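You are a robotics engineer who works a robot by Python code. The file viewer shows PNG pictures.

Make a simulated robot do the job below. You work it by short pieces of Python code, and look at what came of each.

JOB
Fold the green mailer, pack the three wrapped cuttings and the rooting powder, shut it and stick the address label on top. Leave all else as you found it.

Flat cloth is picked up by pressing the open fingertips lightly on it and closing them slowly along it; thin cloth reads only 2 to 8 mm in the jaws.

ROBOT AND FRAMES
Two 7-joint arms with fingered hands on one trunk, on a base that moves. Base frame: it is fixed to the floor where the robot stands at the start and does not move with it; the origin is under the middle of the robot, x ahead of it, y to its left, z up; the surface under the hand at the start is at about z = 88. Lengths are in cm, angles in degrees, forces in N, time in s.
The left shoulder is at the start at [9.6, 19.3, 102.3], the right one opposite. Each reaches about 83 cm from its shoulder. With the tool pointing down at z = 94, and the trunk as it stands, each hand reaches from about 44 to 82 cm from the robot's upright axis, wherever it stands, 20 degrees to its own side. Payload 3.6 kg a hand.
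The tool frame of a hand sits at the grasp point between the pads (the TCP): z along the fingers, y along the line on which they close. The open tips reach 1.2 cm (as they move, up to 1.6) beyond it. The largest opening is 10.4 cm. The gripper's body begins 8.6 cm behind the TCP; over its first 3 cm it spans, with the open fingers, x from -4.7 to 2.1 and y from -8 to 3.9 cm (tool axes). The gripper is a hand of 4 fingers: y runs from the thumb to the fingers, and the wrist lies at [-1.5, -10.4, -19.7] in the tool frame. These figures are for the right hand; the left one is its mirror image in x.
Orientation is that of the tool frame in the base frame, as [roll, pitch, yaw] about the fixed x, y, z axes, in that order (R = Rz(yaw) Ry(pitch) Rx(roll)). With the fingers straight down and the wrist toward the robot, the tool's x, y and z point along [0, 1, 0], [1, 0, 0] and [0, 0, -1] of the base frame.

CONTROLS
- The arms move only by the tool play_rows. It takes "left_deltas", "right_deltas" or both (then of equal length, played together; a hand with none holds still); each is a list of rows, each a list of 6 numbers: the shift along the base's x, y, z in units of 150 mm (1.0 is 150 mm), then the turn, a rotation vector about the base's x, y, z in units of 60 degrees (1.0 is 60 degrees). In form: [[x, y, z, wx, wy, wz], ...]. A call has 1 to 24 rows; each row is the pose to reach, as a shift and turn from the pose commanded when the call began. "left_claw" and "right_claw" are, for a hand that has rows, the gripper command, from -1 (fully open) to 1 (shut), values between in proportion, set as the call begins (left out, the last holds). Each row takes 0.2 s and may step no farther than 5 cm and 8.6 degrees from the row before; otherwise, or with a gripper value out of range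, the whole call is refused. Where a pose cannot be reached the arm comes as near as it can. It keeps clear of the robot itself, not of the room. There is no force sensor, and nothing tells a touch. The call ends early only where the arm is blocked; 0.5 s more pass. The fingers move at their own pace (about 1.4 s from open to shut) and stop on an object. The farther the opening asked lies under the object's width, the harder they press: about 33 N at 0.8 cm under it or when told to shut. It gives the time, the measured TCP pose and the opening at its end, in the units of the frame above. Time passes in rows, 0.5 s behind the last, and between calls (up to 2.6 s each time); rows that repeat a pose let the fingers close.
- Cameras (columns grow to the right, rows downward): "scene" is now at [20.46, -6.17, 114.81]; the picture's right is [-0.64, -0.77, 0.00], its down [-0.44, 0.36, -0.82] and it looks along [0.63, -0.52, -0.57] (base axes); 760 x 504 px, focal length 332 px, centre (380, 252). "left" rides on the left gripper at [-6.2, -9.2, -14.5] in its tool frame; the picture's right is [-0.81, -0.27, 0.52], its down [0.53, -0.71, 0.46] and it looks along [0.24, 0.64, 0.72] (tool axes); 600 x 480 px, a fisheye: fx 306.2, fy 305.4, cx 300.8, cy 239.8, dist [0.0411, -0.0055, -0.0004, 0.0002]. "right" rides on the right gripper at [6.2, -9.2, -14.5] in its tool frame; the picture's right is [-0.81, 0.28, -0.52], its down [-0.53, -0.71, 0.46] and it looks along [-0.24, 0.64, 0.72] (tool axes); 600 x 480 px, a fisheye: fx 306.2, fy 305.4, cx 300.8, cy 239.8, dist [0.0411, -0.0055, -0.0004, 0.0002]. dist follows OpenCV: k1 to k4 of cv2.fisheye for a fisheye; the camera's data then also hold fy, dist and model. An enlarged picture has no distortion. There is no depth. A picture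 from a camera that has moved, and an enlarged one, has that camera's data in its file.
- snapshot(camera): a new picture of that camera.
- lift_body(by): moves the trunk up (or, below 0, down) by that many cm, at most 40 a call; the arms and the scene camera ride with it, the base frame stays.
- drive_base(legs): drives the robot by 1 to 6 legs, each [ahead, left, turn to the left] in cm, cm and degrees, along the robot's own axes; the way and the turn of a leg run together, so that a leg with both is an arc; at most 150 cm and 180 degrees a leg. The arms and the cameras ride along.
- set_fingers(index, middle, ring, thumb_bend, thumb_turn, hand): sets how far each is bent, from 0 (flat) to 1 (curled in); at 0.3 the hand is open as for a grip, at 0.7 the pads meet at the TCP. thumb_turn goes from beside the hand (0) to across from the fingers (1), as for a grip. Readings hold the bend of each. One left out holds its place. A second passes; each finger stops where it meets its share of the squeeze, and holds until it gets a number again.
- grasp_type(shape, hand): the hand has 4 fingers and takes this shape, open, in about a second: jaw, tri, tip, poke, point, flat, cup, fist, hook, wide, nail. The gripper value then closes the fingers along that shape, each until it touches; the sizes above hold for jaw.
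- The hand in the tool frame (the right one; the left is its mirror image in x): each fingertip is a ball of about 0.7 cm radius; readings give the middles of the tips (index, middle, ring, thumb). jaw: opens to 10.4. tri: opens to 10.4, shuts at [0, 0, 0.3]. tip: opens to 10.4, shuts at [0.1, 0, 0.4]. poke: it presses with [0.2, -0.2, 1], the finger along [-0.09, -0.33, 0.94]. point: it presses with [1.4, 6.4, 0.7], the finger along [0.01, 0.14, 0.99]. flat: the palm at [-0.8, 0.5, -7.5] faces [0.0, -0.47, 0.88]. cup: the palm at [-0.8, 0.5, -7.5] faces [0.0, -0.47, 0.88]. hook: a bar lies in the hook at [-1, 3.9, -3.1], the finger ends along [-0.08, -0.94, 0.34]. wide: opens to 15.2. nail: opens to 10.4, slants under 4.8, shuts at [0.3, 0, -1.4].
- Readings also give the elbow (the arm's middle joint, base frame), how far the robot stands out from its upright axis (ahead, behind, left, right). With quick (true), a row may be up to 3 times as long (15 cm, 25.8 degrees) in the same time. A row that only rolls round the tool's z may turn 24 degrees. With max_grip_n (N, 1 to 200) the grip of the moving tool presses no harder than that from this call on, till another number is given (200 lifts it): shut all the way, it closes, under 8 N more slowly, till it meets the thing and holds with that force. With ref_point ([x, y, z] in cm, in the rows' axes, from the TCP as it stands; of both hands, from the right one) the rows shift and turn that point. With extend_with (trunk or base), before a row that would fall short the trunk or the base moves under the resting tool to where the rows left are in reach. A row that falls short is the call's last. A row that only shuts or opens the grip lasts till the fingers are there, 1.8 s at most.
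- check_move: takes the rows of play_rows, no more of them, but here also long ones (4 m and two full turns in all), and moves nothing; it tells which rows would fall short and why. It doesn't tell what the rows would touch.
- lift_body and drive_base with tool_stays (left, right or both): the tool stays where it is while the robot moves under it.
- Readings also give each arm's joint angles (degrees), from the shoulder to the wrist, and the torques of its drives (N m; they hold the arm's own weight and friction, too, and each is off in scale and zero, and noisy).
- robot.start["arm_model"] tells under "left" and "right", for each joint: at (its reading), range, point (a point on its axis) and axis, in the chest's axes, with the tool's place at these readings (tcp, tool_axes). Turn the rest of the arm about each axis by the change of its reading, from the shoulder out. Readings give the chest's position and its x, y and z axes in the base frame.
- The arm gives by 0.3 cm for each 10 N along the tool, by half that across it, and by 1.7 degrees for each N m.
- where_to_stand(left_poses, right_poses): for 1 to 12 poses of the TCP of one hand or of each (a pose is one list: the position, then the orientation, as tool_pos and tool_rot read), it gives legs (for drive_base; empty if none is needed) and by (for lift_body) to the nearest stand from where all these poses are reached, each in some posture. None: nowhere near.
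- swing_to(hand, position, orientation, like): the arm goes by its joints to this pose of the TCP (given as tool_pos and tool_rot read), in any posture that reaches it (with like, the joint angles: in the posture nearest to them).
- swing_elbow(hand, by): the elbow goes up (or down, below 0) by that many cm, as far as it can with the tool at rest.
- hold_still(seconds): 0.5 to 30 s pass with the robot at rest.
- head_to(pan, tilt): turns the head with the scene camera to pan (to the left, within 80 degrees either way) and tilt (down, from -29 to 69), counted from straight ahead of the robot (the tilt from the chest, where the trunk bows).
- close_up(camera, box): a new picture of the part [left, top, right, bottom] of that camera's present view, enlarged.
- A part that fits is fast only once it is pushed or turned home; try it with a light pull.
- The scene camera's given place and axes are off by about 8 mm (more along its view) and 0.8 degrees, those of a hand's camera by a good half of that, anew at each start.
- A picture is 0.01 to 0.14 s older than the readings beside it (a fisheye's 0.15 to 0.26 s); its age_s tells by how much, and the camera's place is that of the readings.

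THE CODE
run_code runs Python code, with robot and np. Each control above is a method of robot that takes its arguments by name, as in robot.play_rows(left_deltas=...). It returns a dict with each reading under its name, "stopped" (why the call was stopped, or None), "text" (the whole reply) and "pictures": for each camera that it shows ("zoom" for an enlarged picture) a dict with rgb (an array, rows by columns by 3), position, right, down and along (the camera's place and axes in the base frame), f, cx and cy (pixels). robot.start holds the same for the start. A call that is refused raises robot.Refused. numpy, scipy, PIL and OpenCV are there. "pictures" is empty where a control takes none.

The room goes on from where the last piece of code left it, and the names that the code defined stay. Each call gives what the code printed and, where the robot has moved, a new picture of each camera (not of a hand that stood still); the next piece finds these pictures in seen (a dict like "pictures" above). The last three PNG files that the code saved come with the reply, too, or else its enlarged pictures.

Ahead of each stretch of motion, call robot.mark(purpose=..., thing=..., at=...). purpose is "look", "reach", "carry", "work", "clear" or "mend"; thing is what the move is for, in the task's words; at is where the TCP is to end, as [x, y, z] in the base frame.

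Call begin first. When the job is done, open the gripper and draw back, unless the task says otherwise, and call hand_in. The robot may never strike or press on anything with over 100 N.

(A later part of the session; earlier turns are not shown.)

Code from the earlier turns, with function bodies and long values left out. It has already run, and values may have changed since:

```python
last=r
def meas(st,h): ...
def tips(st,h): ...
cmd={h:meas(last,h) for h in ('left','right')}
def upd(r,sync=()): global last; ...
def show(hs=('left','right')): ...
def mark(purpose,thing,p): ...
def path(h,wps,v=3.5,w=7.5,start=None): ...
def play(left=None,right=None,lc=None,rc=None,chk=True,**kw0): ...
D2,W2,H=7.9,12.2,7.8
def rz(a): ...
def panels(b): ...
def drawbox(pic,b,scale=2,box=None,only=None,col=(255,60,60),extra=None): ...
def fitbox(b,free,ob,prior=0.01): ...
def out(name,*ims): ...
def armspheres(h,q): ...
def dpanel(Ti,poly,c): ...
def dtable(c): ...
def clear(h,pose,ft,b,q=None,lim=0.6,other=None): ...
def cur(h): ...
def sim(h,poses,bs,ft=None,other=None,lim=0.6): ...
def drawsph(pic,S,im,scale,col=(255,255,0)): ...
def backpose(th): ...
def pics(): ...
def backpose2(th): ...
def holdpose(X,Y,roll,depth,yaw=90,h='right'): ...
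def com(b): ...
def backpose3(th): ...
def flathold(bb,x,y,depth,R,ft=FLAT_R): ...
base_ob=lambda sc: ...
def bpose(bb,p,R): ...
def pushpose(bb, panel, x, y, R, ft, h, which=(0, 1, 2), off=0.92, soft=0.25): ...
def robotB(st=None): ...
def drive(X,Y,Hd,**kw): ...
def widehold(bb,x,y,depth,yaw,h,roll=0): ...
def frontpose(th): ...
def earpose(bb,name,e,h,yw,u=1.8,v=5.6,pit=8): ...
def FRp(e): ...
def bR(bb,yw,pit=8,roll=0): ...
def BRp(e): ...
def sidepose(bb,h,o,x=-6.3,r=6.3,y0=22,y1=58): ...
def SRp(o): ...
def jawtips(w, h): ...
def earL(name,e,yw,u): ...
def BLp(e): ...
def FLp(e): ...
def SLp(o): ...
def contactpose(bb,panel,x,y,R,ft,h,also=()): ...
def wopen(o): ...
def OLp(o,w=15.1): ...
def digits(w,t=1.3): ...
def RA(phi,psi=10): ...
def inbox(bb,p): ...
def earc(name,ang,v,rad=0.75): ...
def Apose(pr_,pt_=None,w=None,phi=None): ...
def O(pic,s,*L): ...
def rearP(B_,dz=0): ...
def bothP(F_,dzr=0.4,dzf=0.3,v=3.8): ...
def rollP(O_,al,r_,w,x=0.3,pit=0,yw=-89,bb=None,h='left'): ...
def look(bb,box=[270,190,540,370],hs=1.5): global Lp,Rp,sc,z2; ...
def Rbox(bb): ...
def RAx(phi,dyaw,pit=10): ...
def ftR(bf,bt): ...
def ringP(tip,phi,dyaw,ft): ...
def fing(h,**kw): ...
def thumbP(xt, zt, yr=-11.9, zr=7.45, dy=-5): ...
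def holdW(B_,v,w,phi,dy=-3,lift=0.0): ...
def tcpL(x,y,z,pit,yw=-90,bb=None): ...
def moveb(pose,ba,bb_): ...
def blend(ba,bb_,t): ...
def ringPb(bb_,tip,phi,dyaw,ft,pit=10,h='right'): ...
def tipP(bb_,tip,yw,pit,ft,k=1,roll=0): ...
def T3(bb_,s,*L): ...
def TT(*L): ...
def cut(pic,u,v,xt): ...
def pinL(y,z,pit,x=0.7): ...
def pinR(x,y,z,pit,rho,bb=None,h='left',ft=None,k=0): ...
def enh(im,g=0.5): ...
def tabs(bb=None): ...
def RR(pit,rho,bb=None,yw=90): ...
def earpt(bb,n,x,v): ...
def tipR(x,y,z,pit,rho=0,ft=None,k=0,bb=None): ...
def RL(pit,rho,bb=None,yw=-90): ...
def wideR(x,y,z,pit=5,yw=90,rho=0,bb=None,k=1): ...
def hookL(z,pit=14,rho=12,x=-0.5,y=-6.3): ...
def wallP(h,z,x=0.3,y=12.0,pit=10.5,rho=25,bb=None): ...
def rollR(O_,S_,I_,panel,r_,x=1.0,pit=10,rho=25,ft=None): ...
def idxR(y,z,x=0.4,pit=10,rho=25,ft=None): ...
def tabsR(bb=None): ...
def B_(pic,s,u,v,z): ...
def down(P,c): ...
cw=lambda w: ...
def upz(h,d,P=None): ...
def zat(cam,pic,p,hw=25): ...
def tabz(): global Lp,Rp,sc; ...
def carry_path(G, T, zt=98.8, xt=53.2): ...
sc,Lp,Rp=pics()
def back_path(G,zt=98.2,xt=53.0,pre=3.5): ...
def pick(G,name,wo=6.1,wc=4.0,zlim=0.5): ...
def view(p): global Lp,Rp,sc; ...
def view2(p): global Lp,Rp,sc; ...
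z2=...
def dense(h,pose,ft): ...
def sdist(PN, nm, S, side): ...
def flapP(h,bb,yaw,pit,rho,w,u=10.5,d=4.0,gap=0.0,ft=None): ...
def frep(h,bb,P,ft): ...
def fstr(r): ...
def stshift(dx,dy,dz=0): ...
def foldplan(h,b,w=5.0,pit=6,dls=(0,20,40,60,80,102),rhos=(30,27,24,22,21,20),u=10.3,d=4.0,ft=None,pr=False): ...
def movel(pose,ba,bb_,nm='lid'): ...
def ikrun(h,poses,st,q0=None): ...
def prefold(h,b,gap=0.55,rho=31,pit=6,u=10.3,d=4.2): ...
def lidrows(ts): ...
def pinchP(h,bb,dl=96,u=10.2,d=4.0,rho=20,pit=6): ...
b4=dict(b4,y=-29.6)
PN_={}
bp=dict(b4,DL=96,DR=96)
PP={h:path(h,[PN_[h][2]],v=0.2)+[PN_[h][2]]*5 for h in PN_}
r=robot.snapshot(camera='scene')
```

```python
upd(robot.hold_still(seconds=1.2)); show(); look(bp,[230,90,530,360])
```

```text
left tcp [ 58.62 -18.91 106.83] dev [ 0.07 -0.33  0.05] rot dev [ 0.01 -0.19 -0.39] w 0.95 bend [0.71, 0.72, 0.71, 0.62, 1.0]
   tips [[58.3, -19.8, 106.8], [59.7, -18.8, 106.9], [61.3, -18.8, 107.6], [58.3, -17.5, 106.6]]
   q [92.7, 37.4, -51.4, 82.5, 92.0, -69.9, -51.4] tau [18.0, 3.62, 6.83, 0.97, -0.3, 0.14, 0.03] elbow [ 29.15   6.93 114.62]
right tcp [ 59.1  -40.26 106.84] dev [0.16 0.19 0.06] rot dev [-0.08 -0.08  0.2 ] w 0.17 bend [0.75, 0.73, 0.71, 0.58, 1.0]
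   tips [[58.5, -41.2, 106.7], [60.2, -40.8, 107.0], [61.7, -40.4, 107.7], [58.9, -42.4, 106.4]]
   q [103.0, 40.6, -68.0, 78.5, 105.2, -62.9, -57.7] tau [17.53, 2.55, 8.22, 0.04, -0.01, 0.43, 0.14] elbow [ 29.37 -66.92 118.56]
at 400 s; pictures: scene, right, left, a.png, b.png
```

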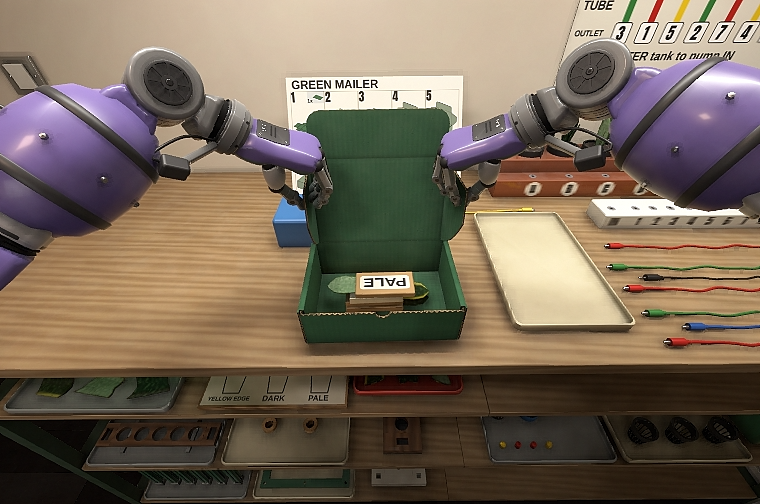

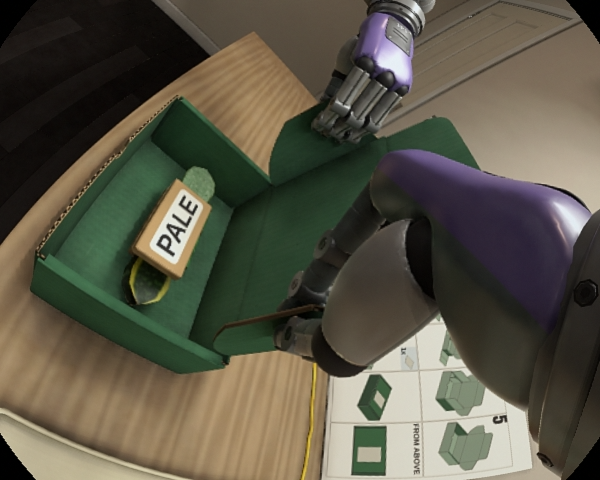

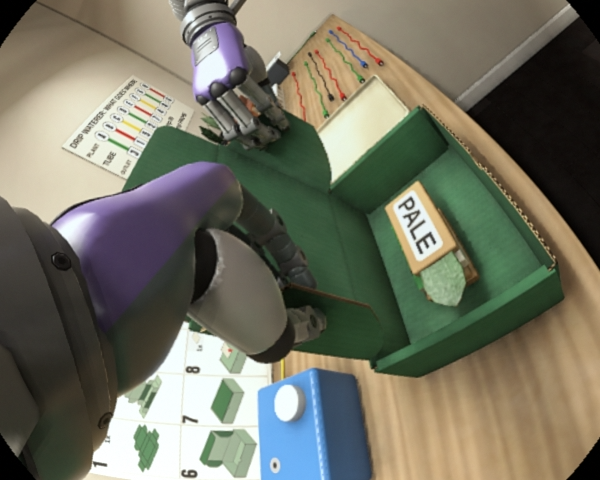

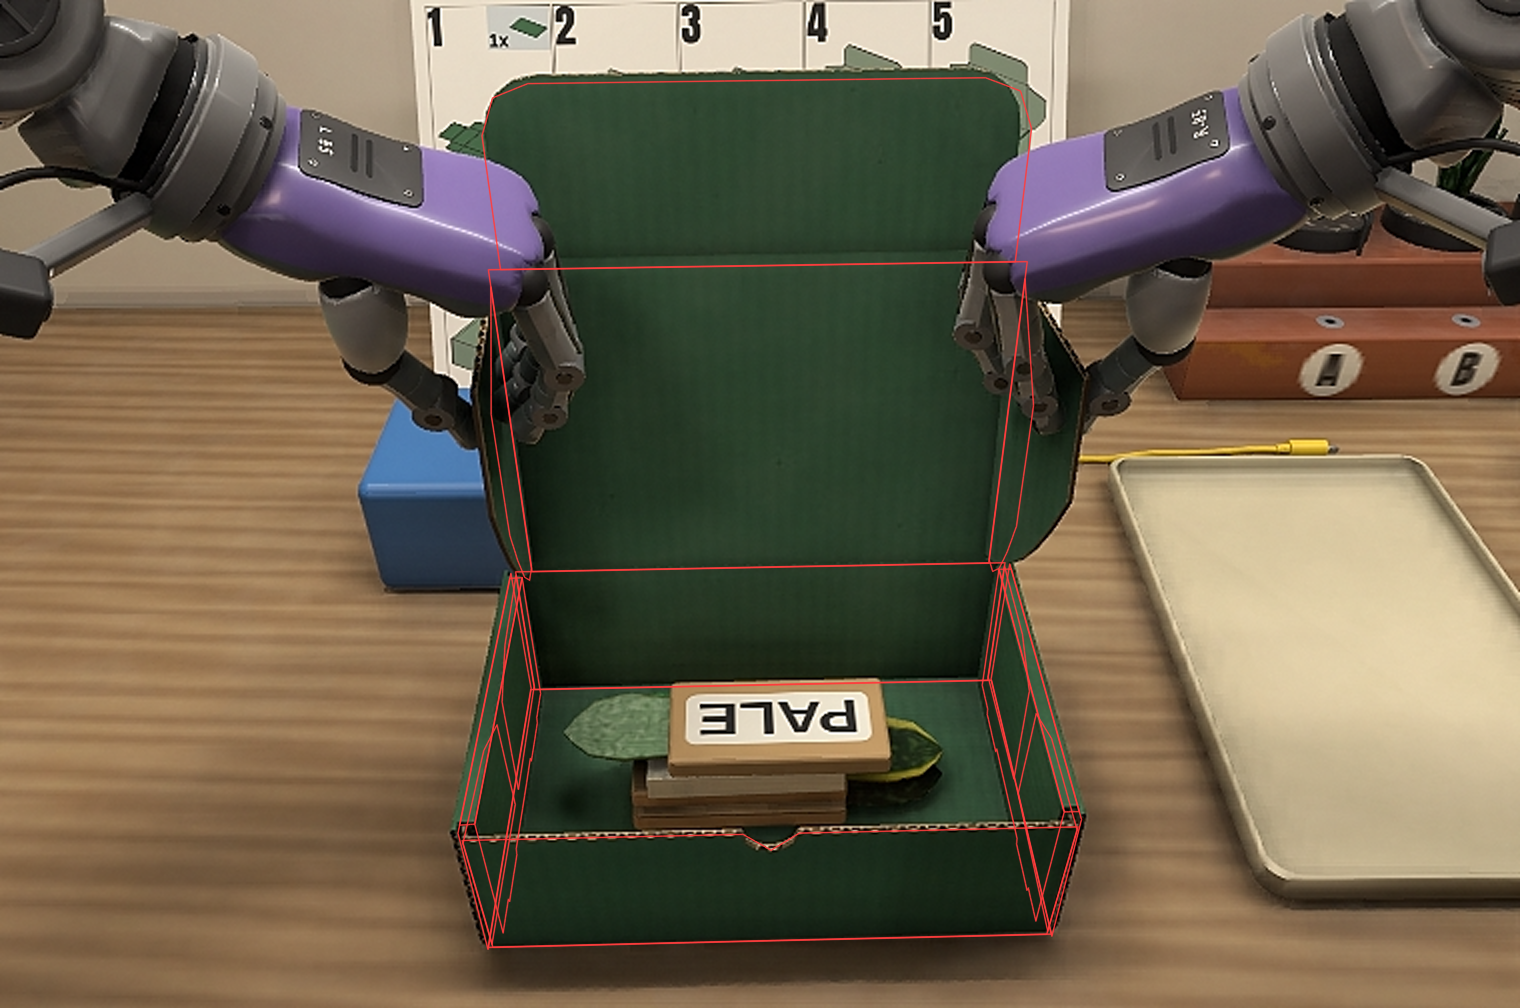

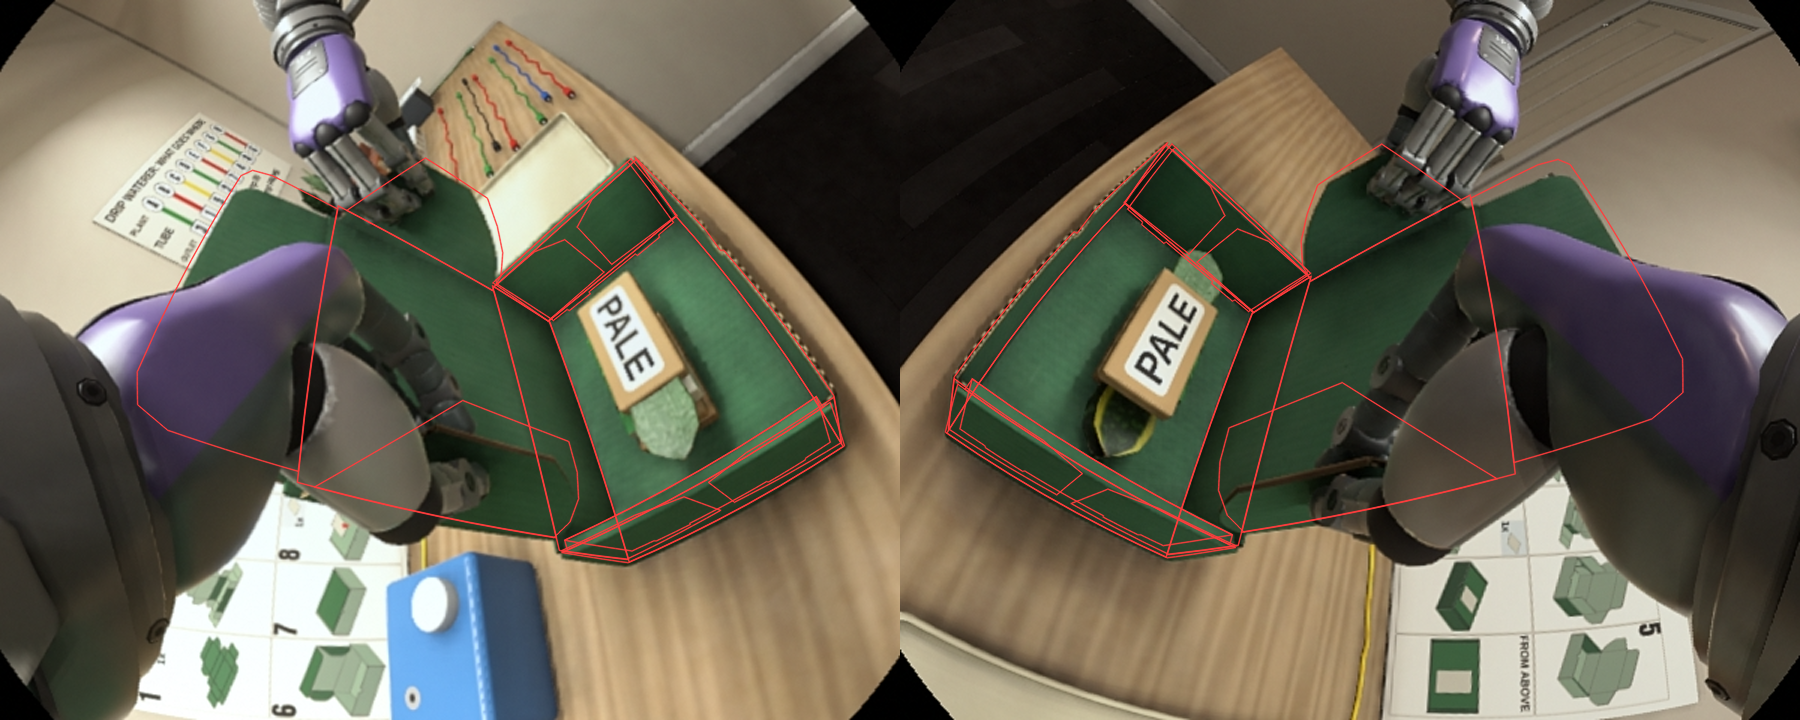

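```python
ob=O(z2,2,('F',-H,12,458,837),('F',-H,-12,1078,824),('F',-H+1.1,0,769,848),('base',-7.9,12,487,945),('base',-7.9,-12,1053,933),('DR',12.3,-6.9,1085,378),('DR',6.7,-6.9,1073,500),('DL',12.3,6.9,478,395),('DL',6.7,6.9,490,508),('tuck',7.3,0,755,71),('lid',15.35,0,755,253))
ob+=O(Lp,1,('F',-H,12,557,264),('F',-H,-12,424,105),('DL',12.3,6.9,289,283),('DL',6.7,6.9,370,305),('OL',8,7.85,376,371),('DR',6.7,-6.9,320,135))
ob+=O(Rp,1,('F',-H,-12,37,254),('F',-H,12,179,96),('DR',12.3,-6.9,312,306),('DR',6.7,-6.9,226,326),('OR',8,-7.85,228,364),('DL',6.7,6.9,281,127))
b5=fitbox(dict(b4,DL=90,DR=80,lid=-5),['x','y','yaw','lid','DL','DR','F'],ob)
for h in ('left','right'):
    nm='DL' if h=='left' else 'DR'; Ti=np.linalg.inv(panels(b5)[nm][0]); print(h,np.round([(Ti@np.r_[t,1])[:3] for t in tips(last,h)],2).tolist())
out('a.png',drawbox(z2,b5,2)); out('b.png',drawbox(Lp,b5,1.5),drawbox(Rp,b5,1.5))
```

```text
{'x': 54.28, 'y': -29.49, 'yaw': 1.37, 'lid': -5.18, 'DL': 92.18, 'DR': 75.85, 'F': 85.22} res [ 1.   0.9  0.1  1.4  3.2  0.2  1.9  0.6  3.1  1.2  0.6  1.1  1.6  2.8  0.6  3.8 11.2  3.1  2.1  0.8  0.9  1.2  6.5]
left [[10.21, 5.3, 1.45], [10.47, 3.81, 0.51], [11.34, 2.32, 0.56], [10.0, 5.08, -0.84]]
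right [[10.1, -5.56, 0.76], [10.61, -3.84, 0.72], [11.44, -2.36, 0.7], [9.78, -5.4, -0.53]]
at 400 s; pictures: a.png, b.png
```

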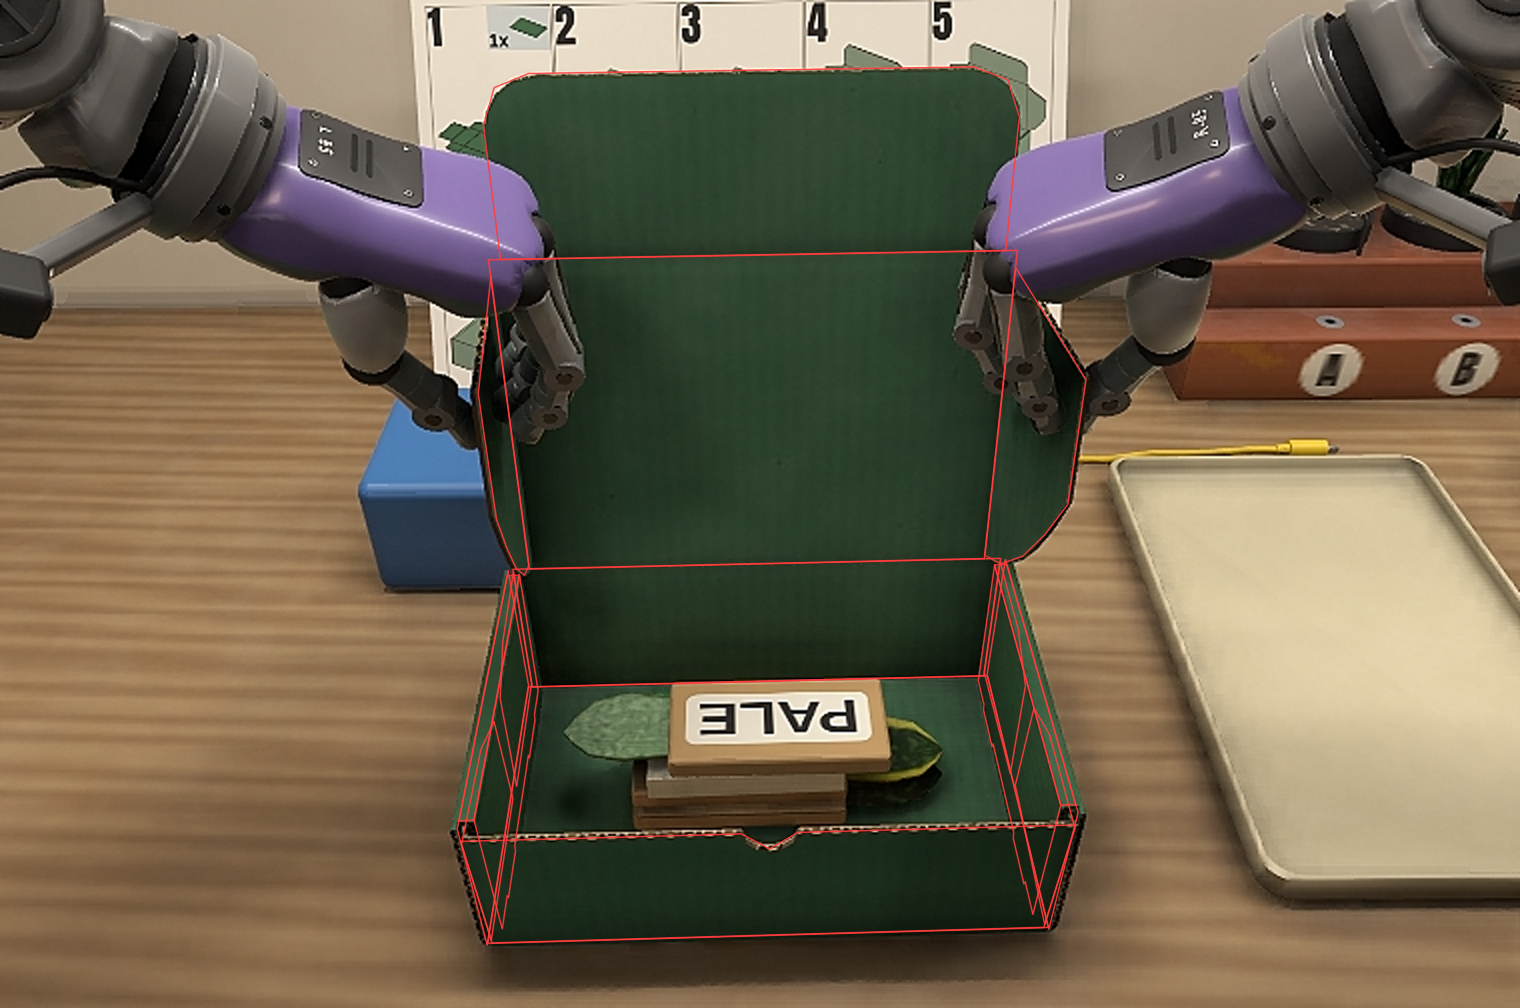

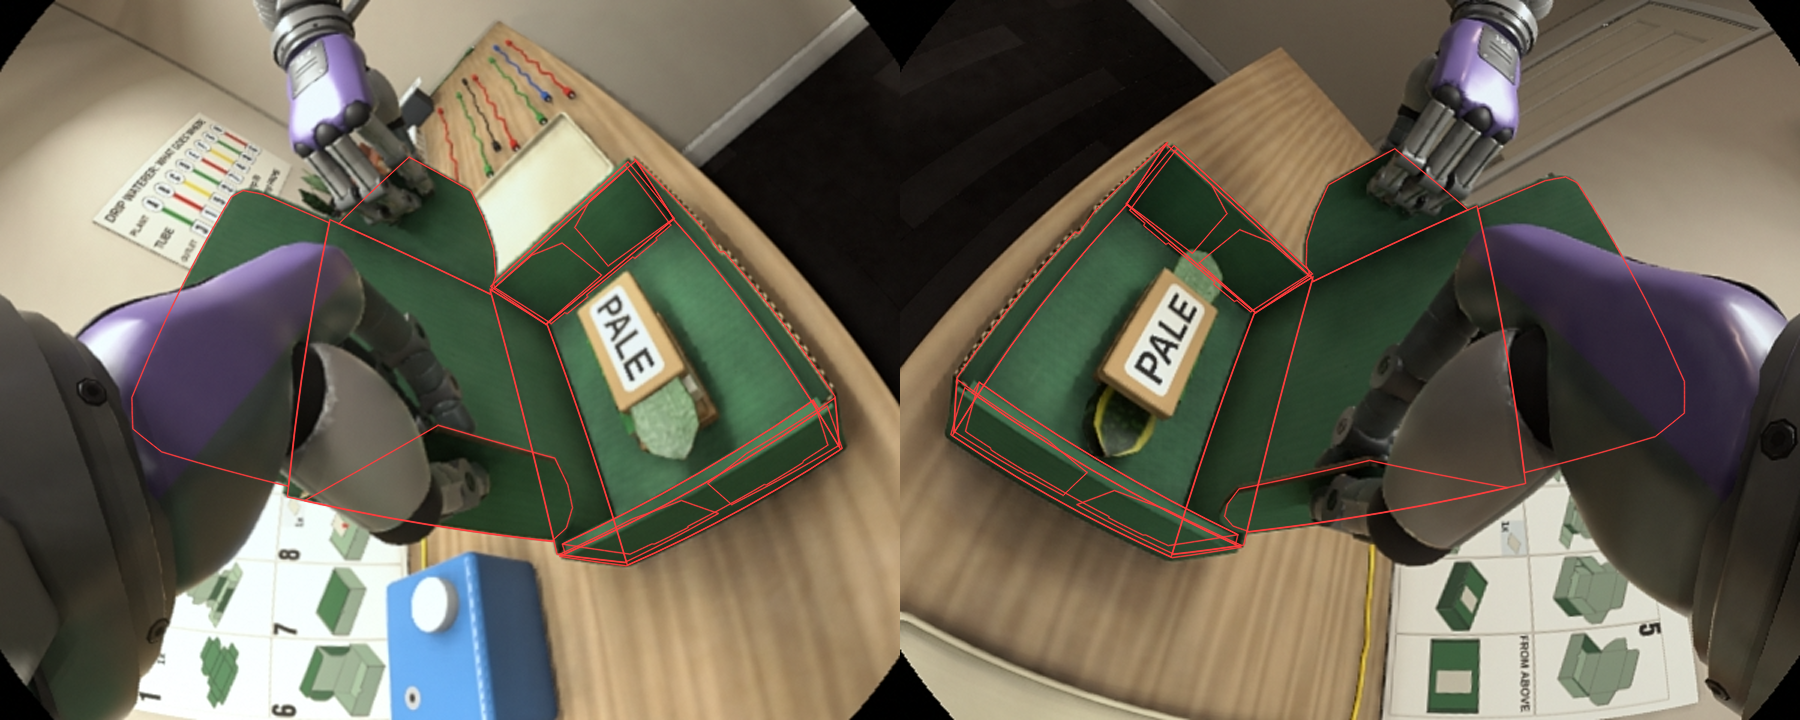

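```python
P0={h:meas(last,h) for h in ('left','right')}
def flaprows(b_from,bs,P0): return {h:[movel(P0[h],b_from,b,'DL' if h=='left' else 'DR') for b in bs] for h in P0}
b6=dict(b5,DL=98,DR=98,lid=3.0)
bs=[blend(b5,b6,t) for t in np.linspace(0,1,8)[1:]]
PP=flaprows(b5,bs,P0)
for h in PP:
    print(h,fstr(frep(h,b6,PP[h][-1],last[h+'_fingertips'])))
    bb=dict(b6,lid=54); X=flaprows(b5,[bb],P0)[h][0]; r=ikrun(h,[PP[h][-1],X],last); print(r,[c for c in clear(h,X,last[h+'_fingertips'],bb,r[1][0],1.5) if not c.startswith('D')])
```

```text
left th/flap -0.1 th_100[10.   5.1] | f/lid 1.4 f2_75[12.8  8.5] | f/flap -0.2 f1_100 | f/tuck 1.8 f2_50 | b/tuck 3.6 palm | b/lid 4.4 th_100 | b/flap 3.7 palm
[(array([ 88,  43, -52,  98,  80, -60, -40]), np.float64(0.0), array([ 27,  10, 113])), (array([ 29,  39, -26, 121,  33, -16, -66]), np.float64(0.0), array([ 9,  9, 97]))] ['lid:f2_75 1.4in', 'FL:th_75 1.3out', 'OL:th_75 1.0out', 'SL:th_75 0.9out', 'IL:th_100 1.3out']
right th/flap -0.5 th_100[ 9.8 -5.4] | f/lid 0.8 f2_50[14.5 -7.4] | f/flap -0.1 f2_100 | f/tuck 1.0 f2_50 | b/tuck 3.3 palm | b/lid 4.4 palm | b/flap 4.1 palm
[(array([ 96,  44, -65, 102,  66, -55, -13]), np.float64(0.0), array([ 27, -68, 116])), (array([ 24,  28, -23, 119,  12, -12, -45]), np.float64(0.0), array([  7, -62,  94]))] ['F:th_25 0.7out', 'lid:f2_50 0.8in', 'tuck:f2_50 1.0in', 'FR:th_75 0.7in', 'OR:th_75 0.6in', 'SR:th_75 0.3out', 'IR:th_75 0.5in']
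at 400 s; pictures: none, as the robot has not moved
```

```python
mark('work','dust flaps of the green mailer',PP['right'][-1][0])
play(PP['left'],PP['right'])
show(); look(b6,[230,90,530,360])
```

```text
left tcp [ 57.24 -19.59 106.16] dev [ 0.01 -0.15 -0.05] rot dev [ 0.16  0.01 -0.33] w 0.89 bend [0.72, 0.72, 0.71, 0.63, 1.0]
   tips [[56.9, -20.4, 106.1], [58.3, -19.4, 106.3], [59.8, -19.0, 107.3], [56.9, -18.4, 105.9]]
   q [89.1, 43.2, -53.5, 98.0, 80.7, -59.8, -39.6] tau [15.74, 4.19, 7.2, 0.99, -0.39, 0.33, 0.0] elbow [ 26.94   9.79 113.34]
right tcp [ 58.23 -38.48 106.3 ] dev [ 0.2  -0.03  0.07] rot dev [-0.23 -0.06  0.41] w 0.03 bend [0.75, 0.73, 0.71, 0.58, 1.0]
   tips [[57.3, -39.1, 106.1], [58.9, -39.4, 106.6], [60.5, -39.5, 107.5], [57.3, -40.4, 105.8]]
   q [105.0, 45.9, -76.8, 101.9, 69.4, -48.9, -10.8] tau [16.12, 2.93, 8.85, -0.35, -0.58, 0.36, 0.18] elbow [ 27.46 -68.89 119.2 ]
at 402 s; pictures: scene, right, left, a.png, b.png
```

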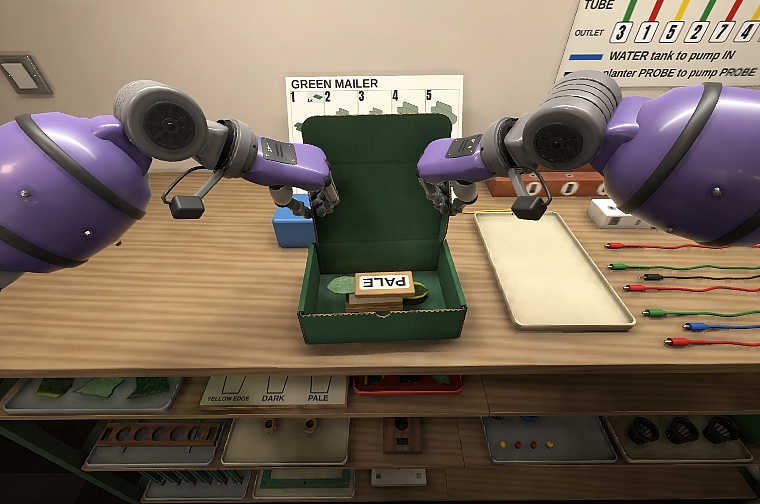

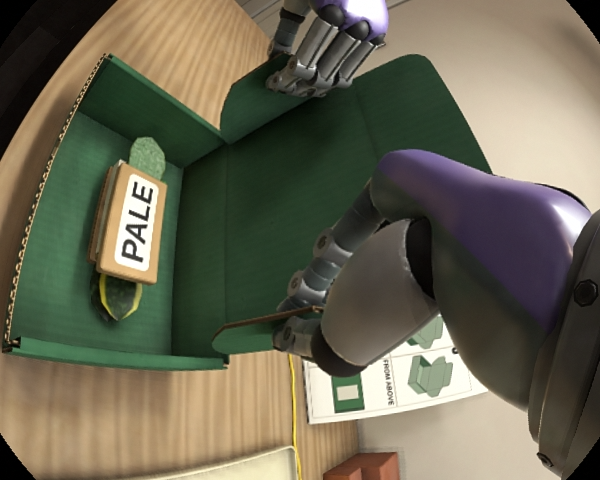

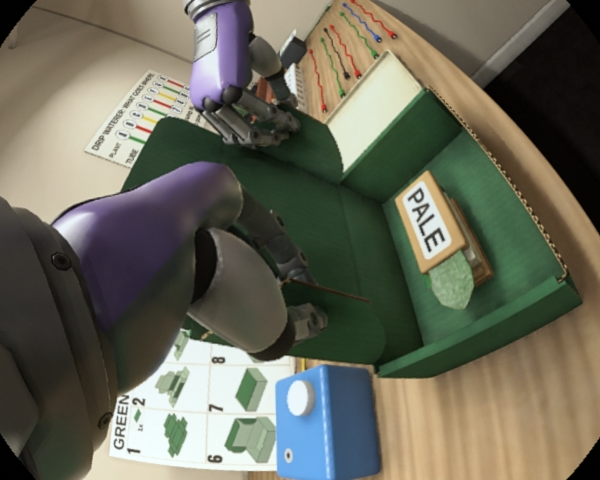

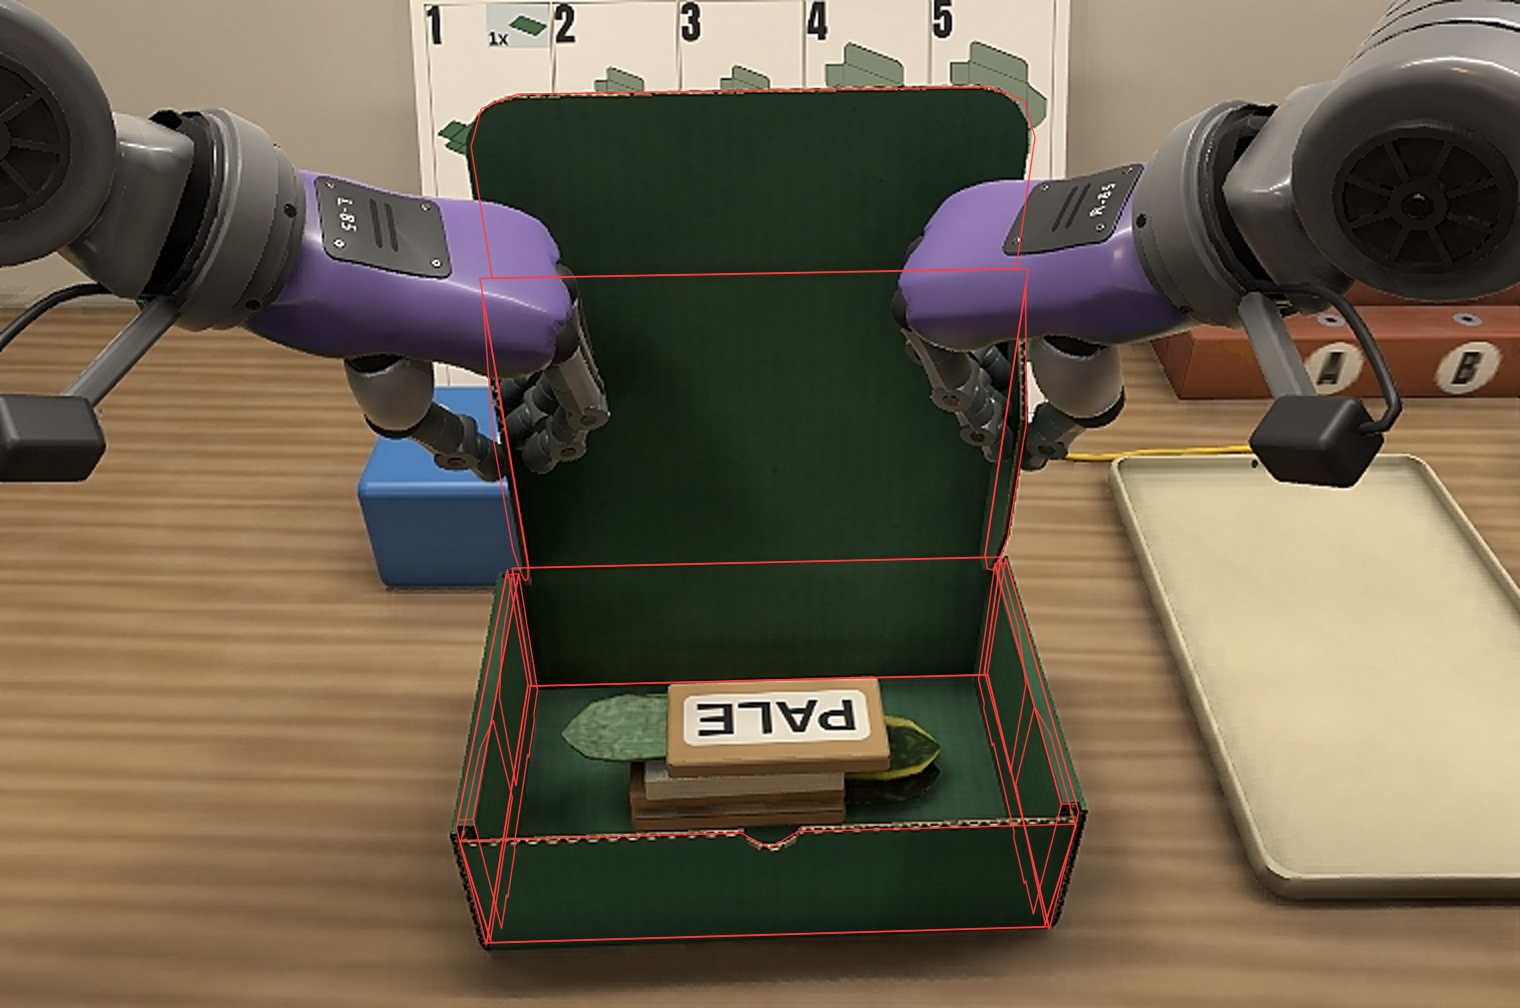

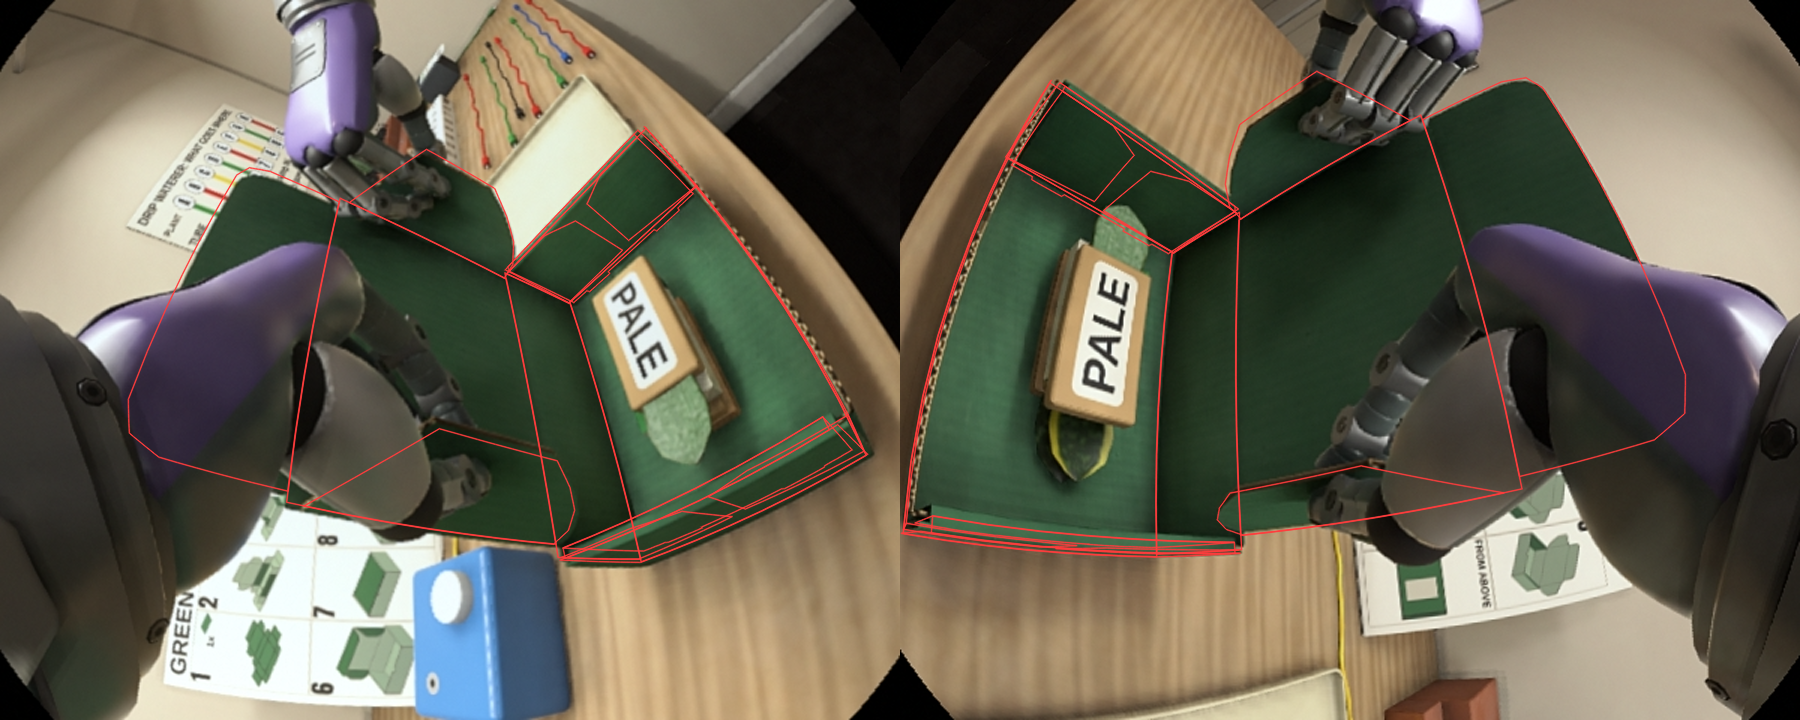

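```python
P0={h:cmd[h] for h in ('left','right')}
b6=dict(b6,yaw=1.6)
PP=flaprows(b6,[dict(b6,lid=t) for t in np.linspace(3,30,8)[1:]],P0)
mark('work','lid of the green mailer',flaprows(b6,[dict(b6,lid=50)],P0)['right'][0][0])
play(PP['left'],PP['right'])
show(); b7=dict(b6,lid=30); look(b7,[230,110,530,380])
```

```text
left tcp [ 52.97 -19.92 102.82] dev [-0.17 -0.36 -0.04] rot dev [ 0.46 -0.12 -0.49] w 0.89 bend [0.72, 0.72, 0.71, 0.63, 1.0]
   tips [[52.7, -20.7, 102.6], [53.8, -19.7, 103.4], [54.7, -19.4, 105.0], [52.8, -18.7, 102.4]]
   q [67.6, 54.0, -51.2, 122.3, 43.3, -36.2, -29.5] tau [11.45, 5.09, 7.51, 1.64, -0.65, 0.09, 0.03] elbow [ 19.42  14.1  108.78]
right tcp [ 54.02 -38.39 103.14] dev [0.11 0.17 0.14] rot dev [-0.37 -0.07  0.07] w 0.01 bend [0.75, 0.74, 0.71, 0.58, 1.0]
   tips [[53.2, -39.3, 102.6], [54.5, -39.4, 103.7], [55.6, -39.5, 105.2], [53.5, -40.4, 102.2]]
   q [79.7, 55.0, -69.7, 124.3, 11.1, -38.8, 14.3] tau [11.54, 4.16, 7.16, 0.66, -0.31, -0.52, 0.14] elbow [ 21.39 -72.84 111.4 ]
at 404 s; pictures: scene, right, left, a.png, b.png
```

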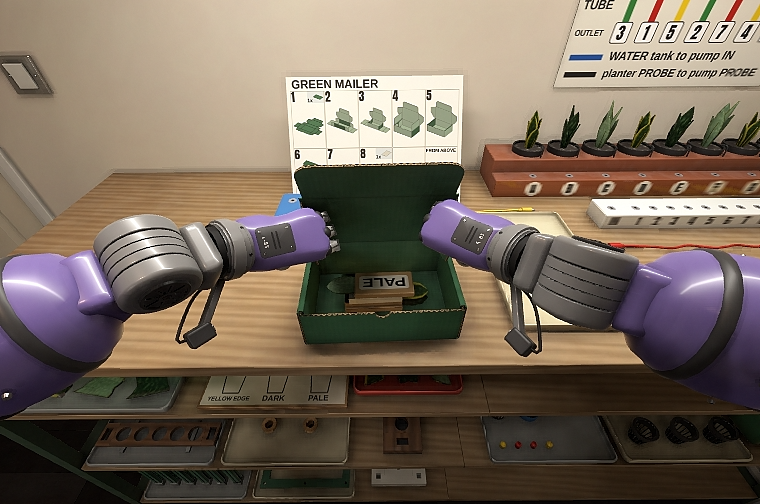

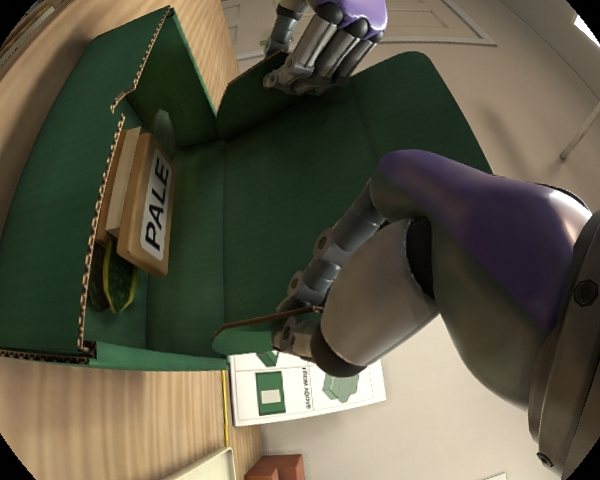

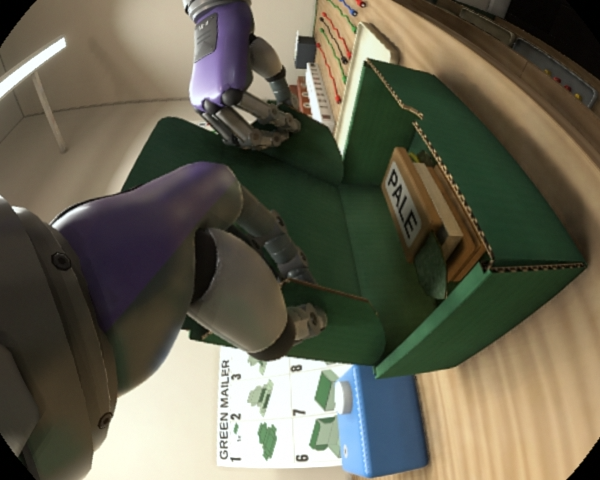

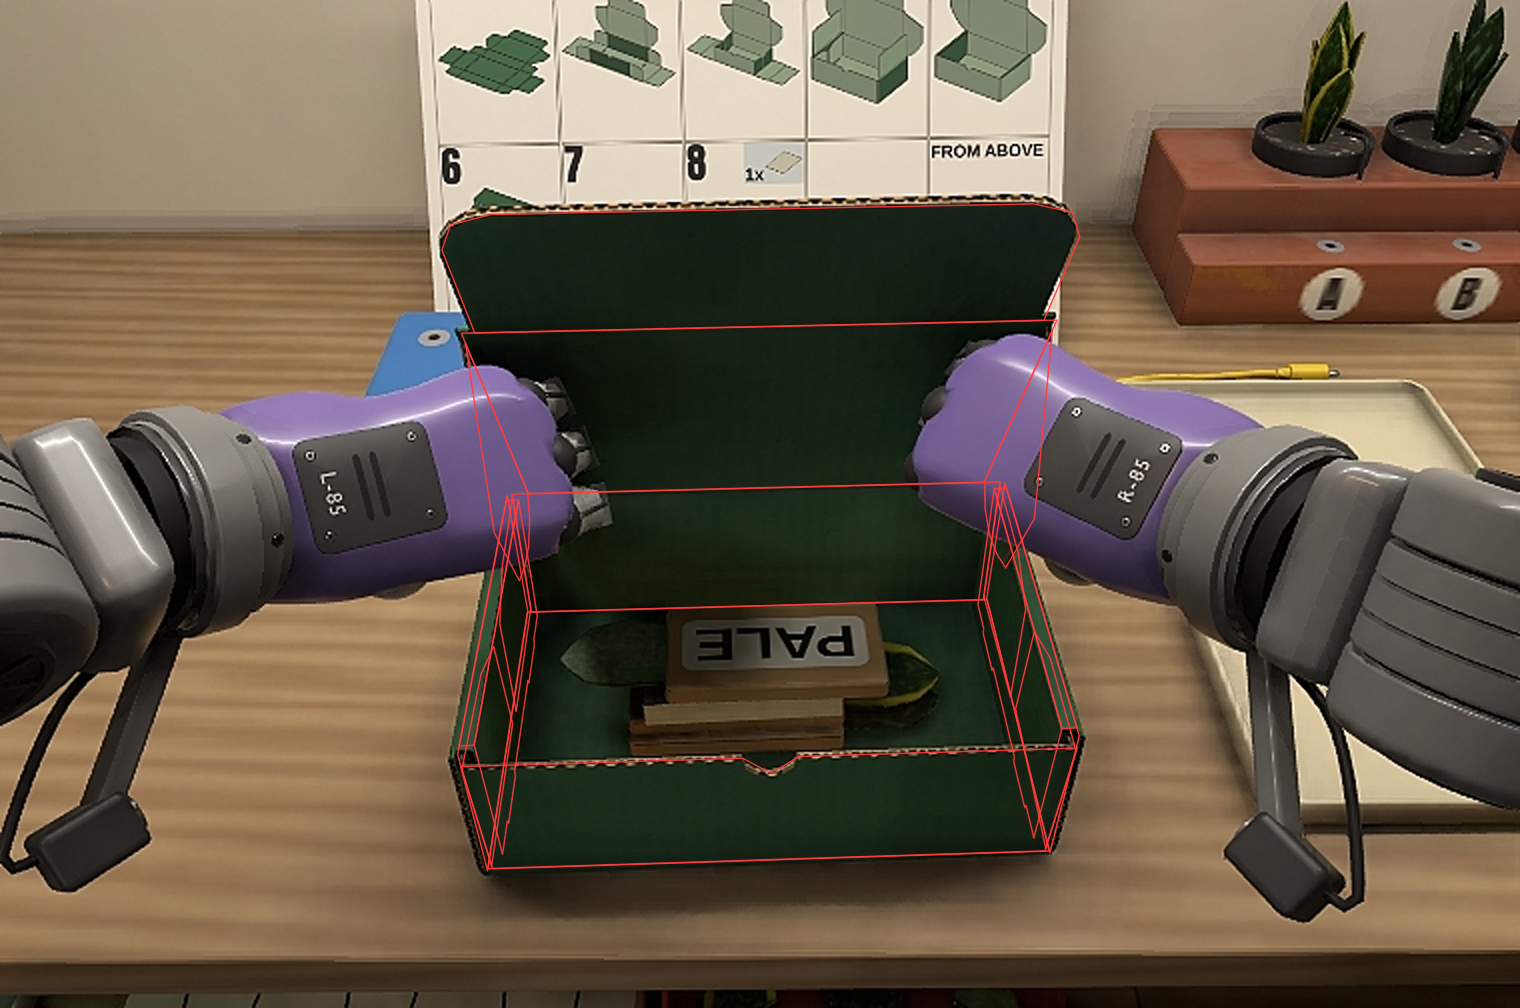

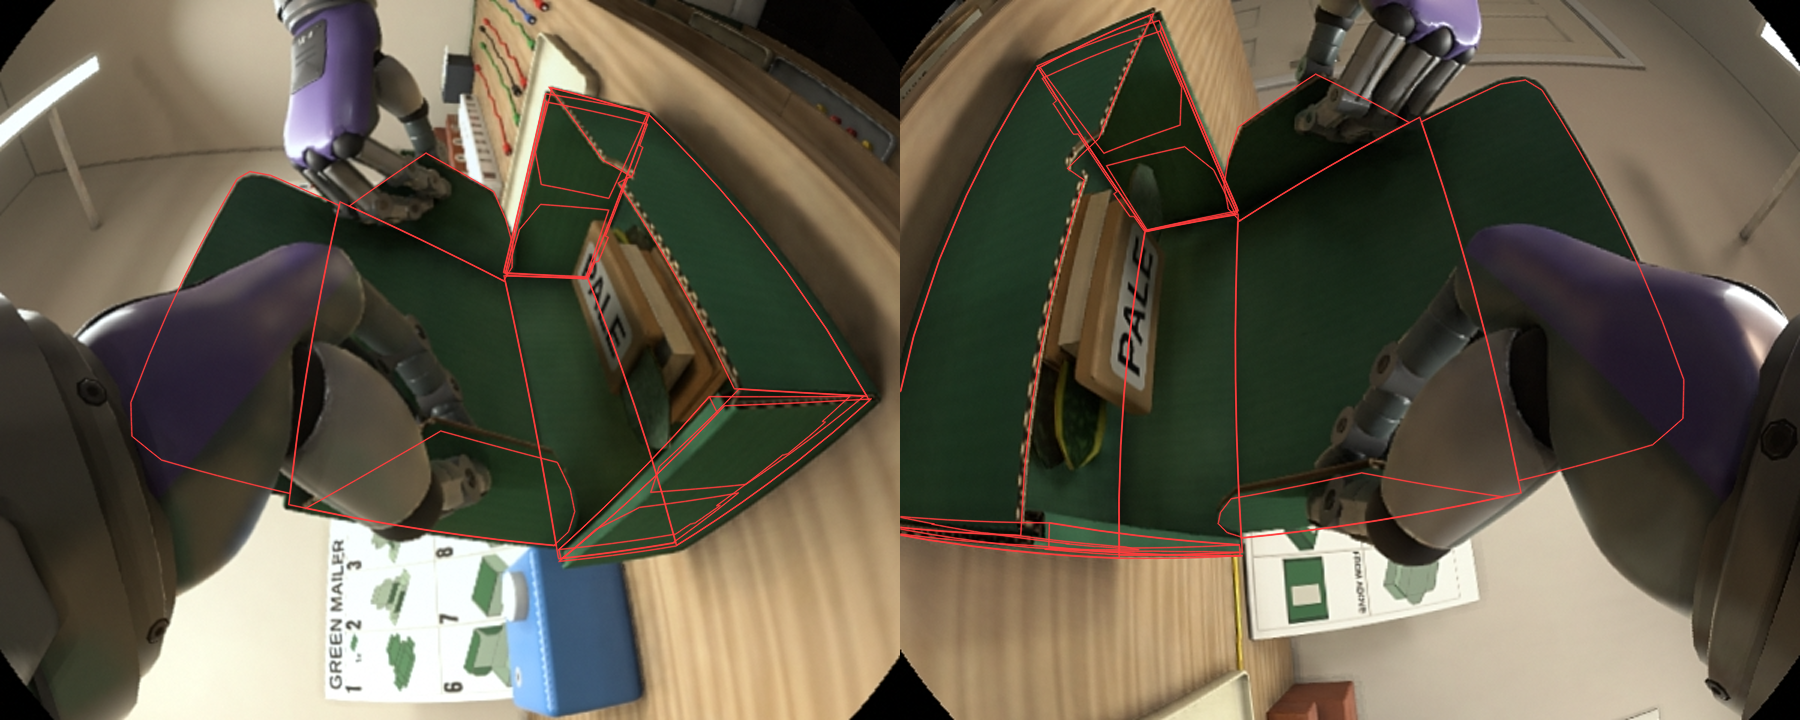

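```python
PP=flaprows(b6,[dict(b6,lid=t) for t in np.linspace(30,53.5,7)[1:]],P0)
play(PP['left'],PP['right'])
show(); b7=dict(b6,lid=53.5); look(b7,[230,130,530,400])
```

```text
left tcp [ 51.28 -19.72  98.65] dev [ 0.12 -0.11 -0.04] rot dev [ 0.52  0.09 -0.21] w 0.89 bend [0.72, 0.72, 0.71, 0.62, 1.0]
   tips [[51.1, -20.5, 98.3], [51.8, -19.5, 99.6], [52.1, -19.2, 101.3], [51.3, -18.5, 98.2]]
   q [36.8, 47.1, -37.4, 122.0, 3.1, -15.0, -29.2] tau [8.68, 5.8, 6.55, 4.57, -0.19, 0.21, 0.02] elbow [ 11.98  11.64 100.48]
right tcp [ 52.01 -38.66  99.  ] dev [ 0.15 -0.04  0.09] rot dev [-0.55  0.08  0.13] w 0.0 bend [0.75, 0.74, 0.71, 0.58, 1.0]
   tips [[51.5, -39.6, 98.2], [52.2, -39.7, 99.7], [52.7, -39.8, 101.5], [52.0, -40.7, 97.8]]
   q [45.0, 48.9, -52.4, 120.1, -52.7, -25.7, 37.5] tau [8.38, 5.57, 6.78, 3.08, -0.08, -1.11, 0.19] elbow [ 13.69 -70.44 101.8 ]
at 406 s; pictures: scene, right, left, a.png, b.png
```

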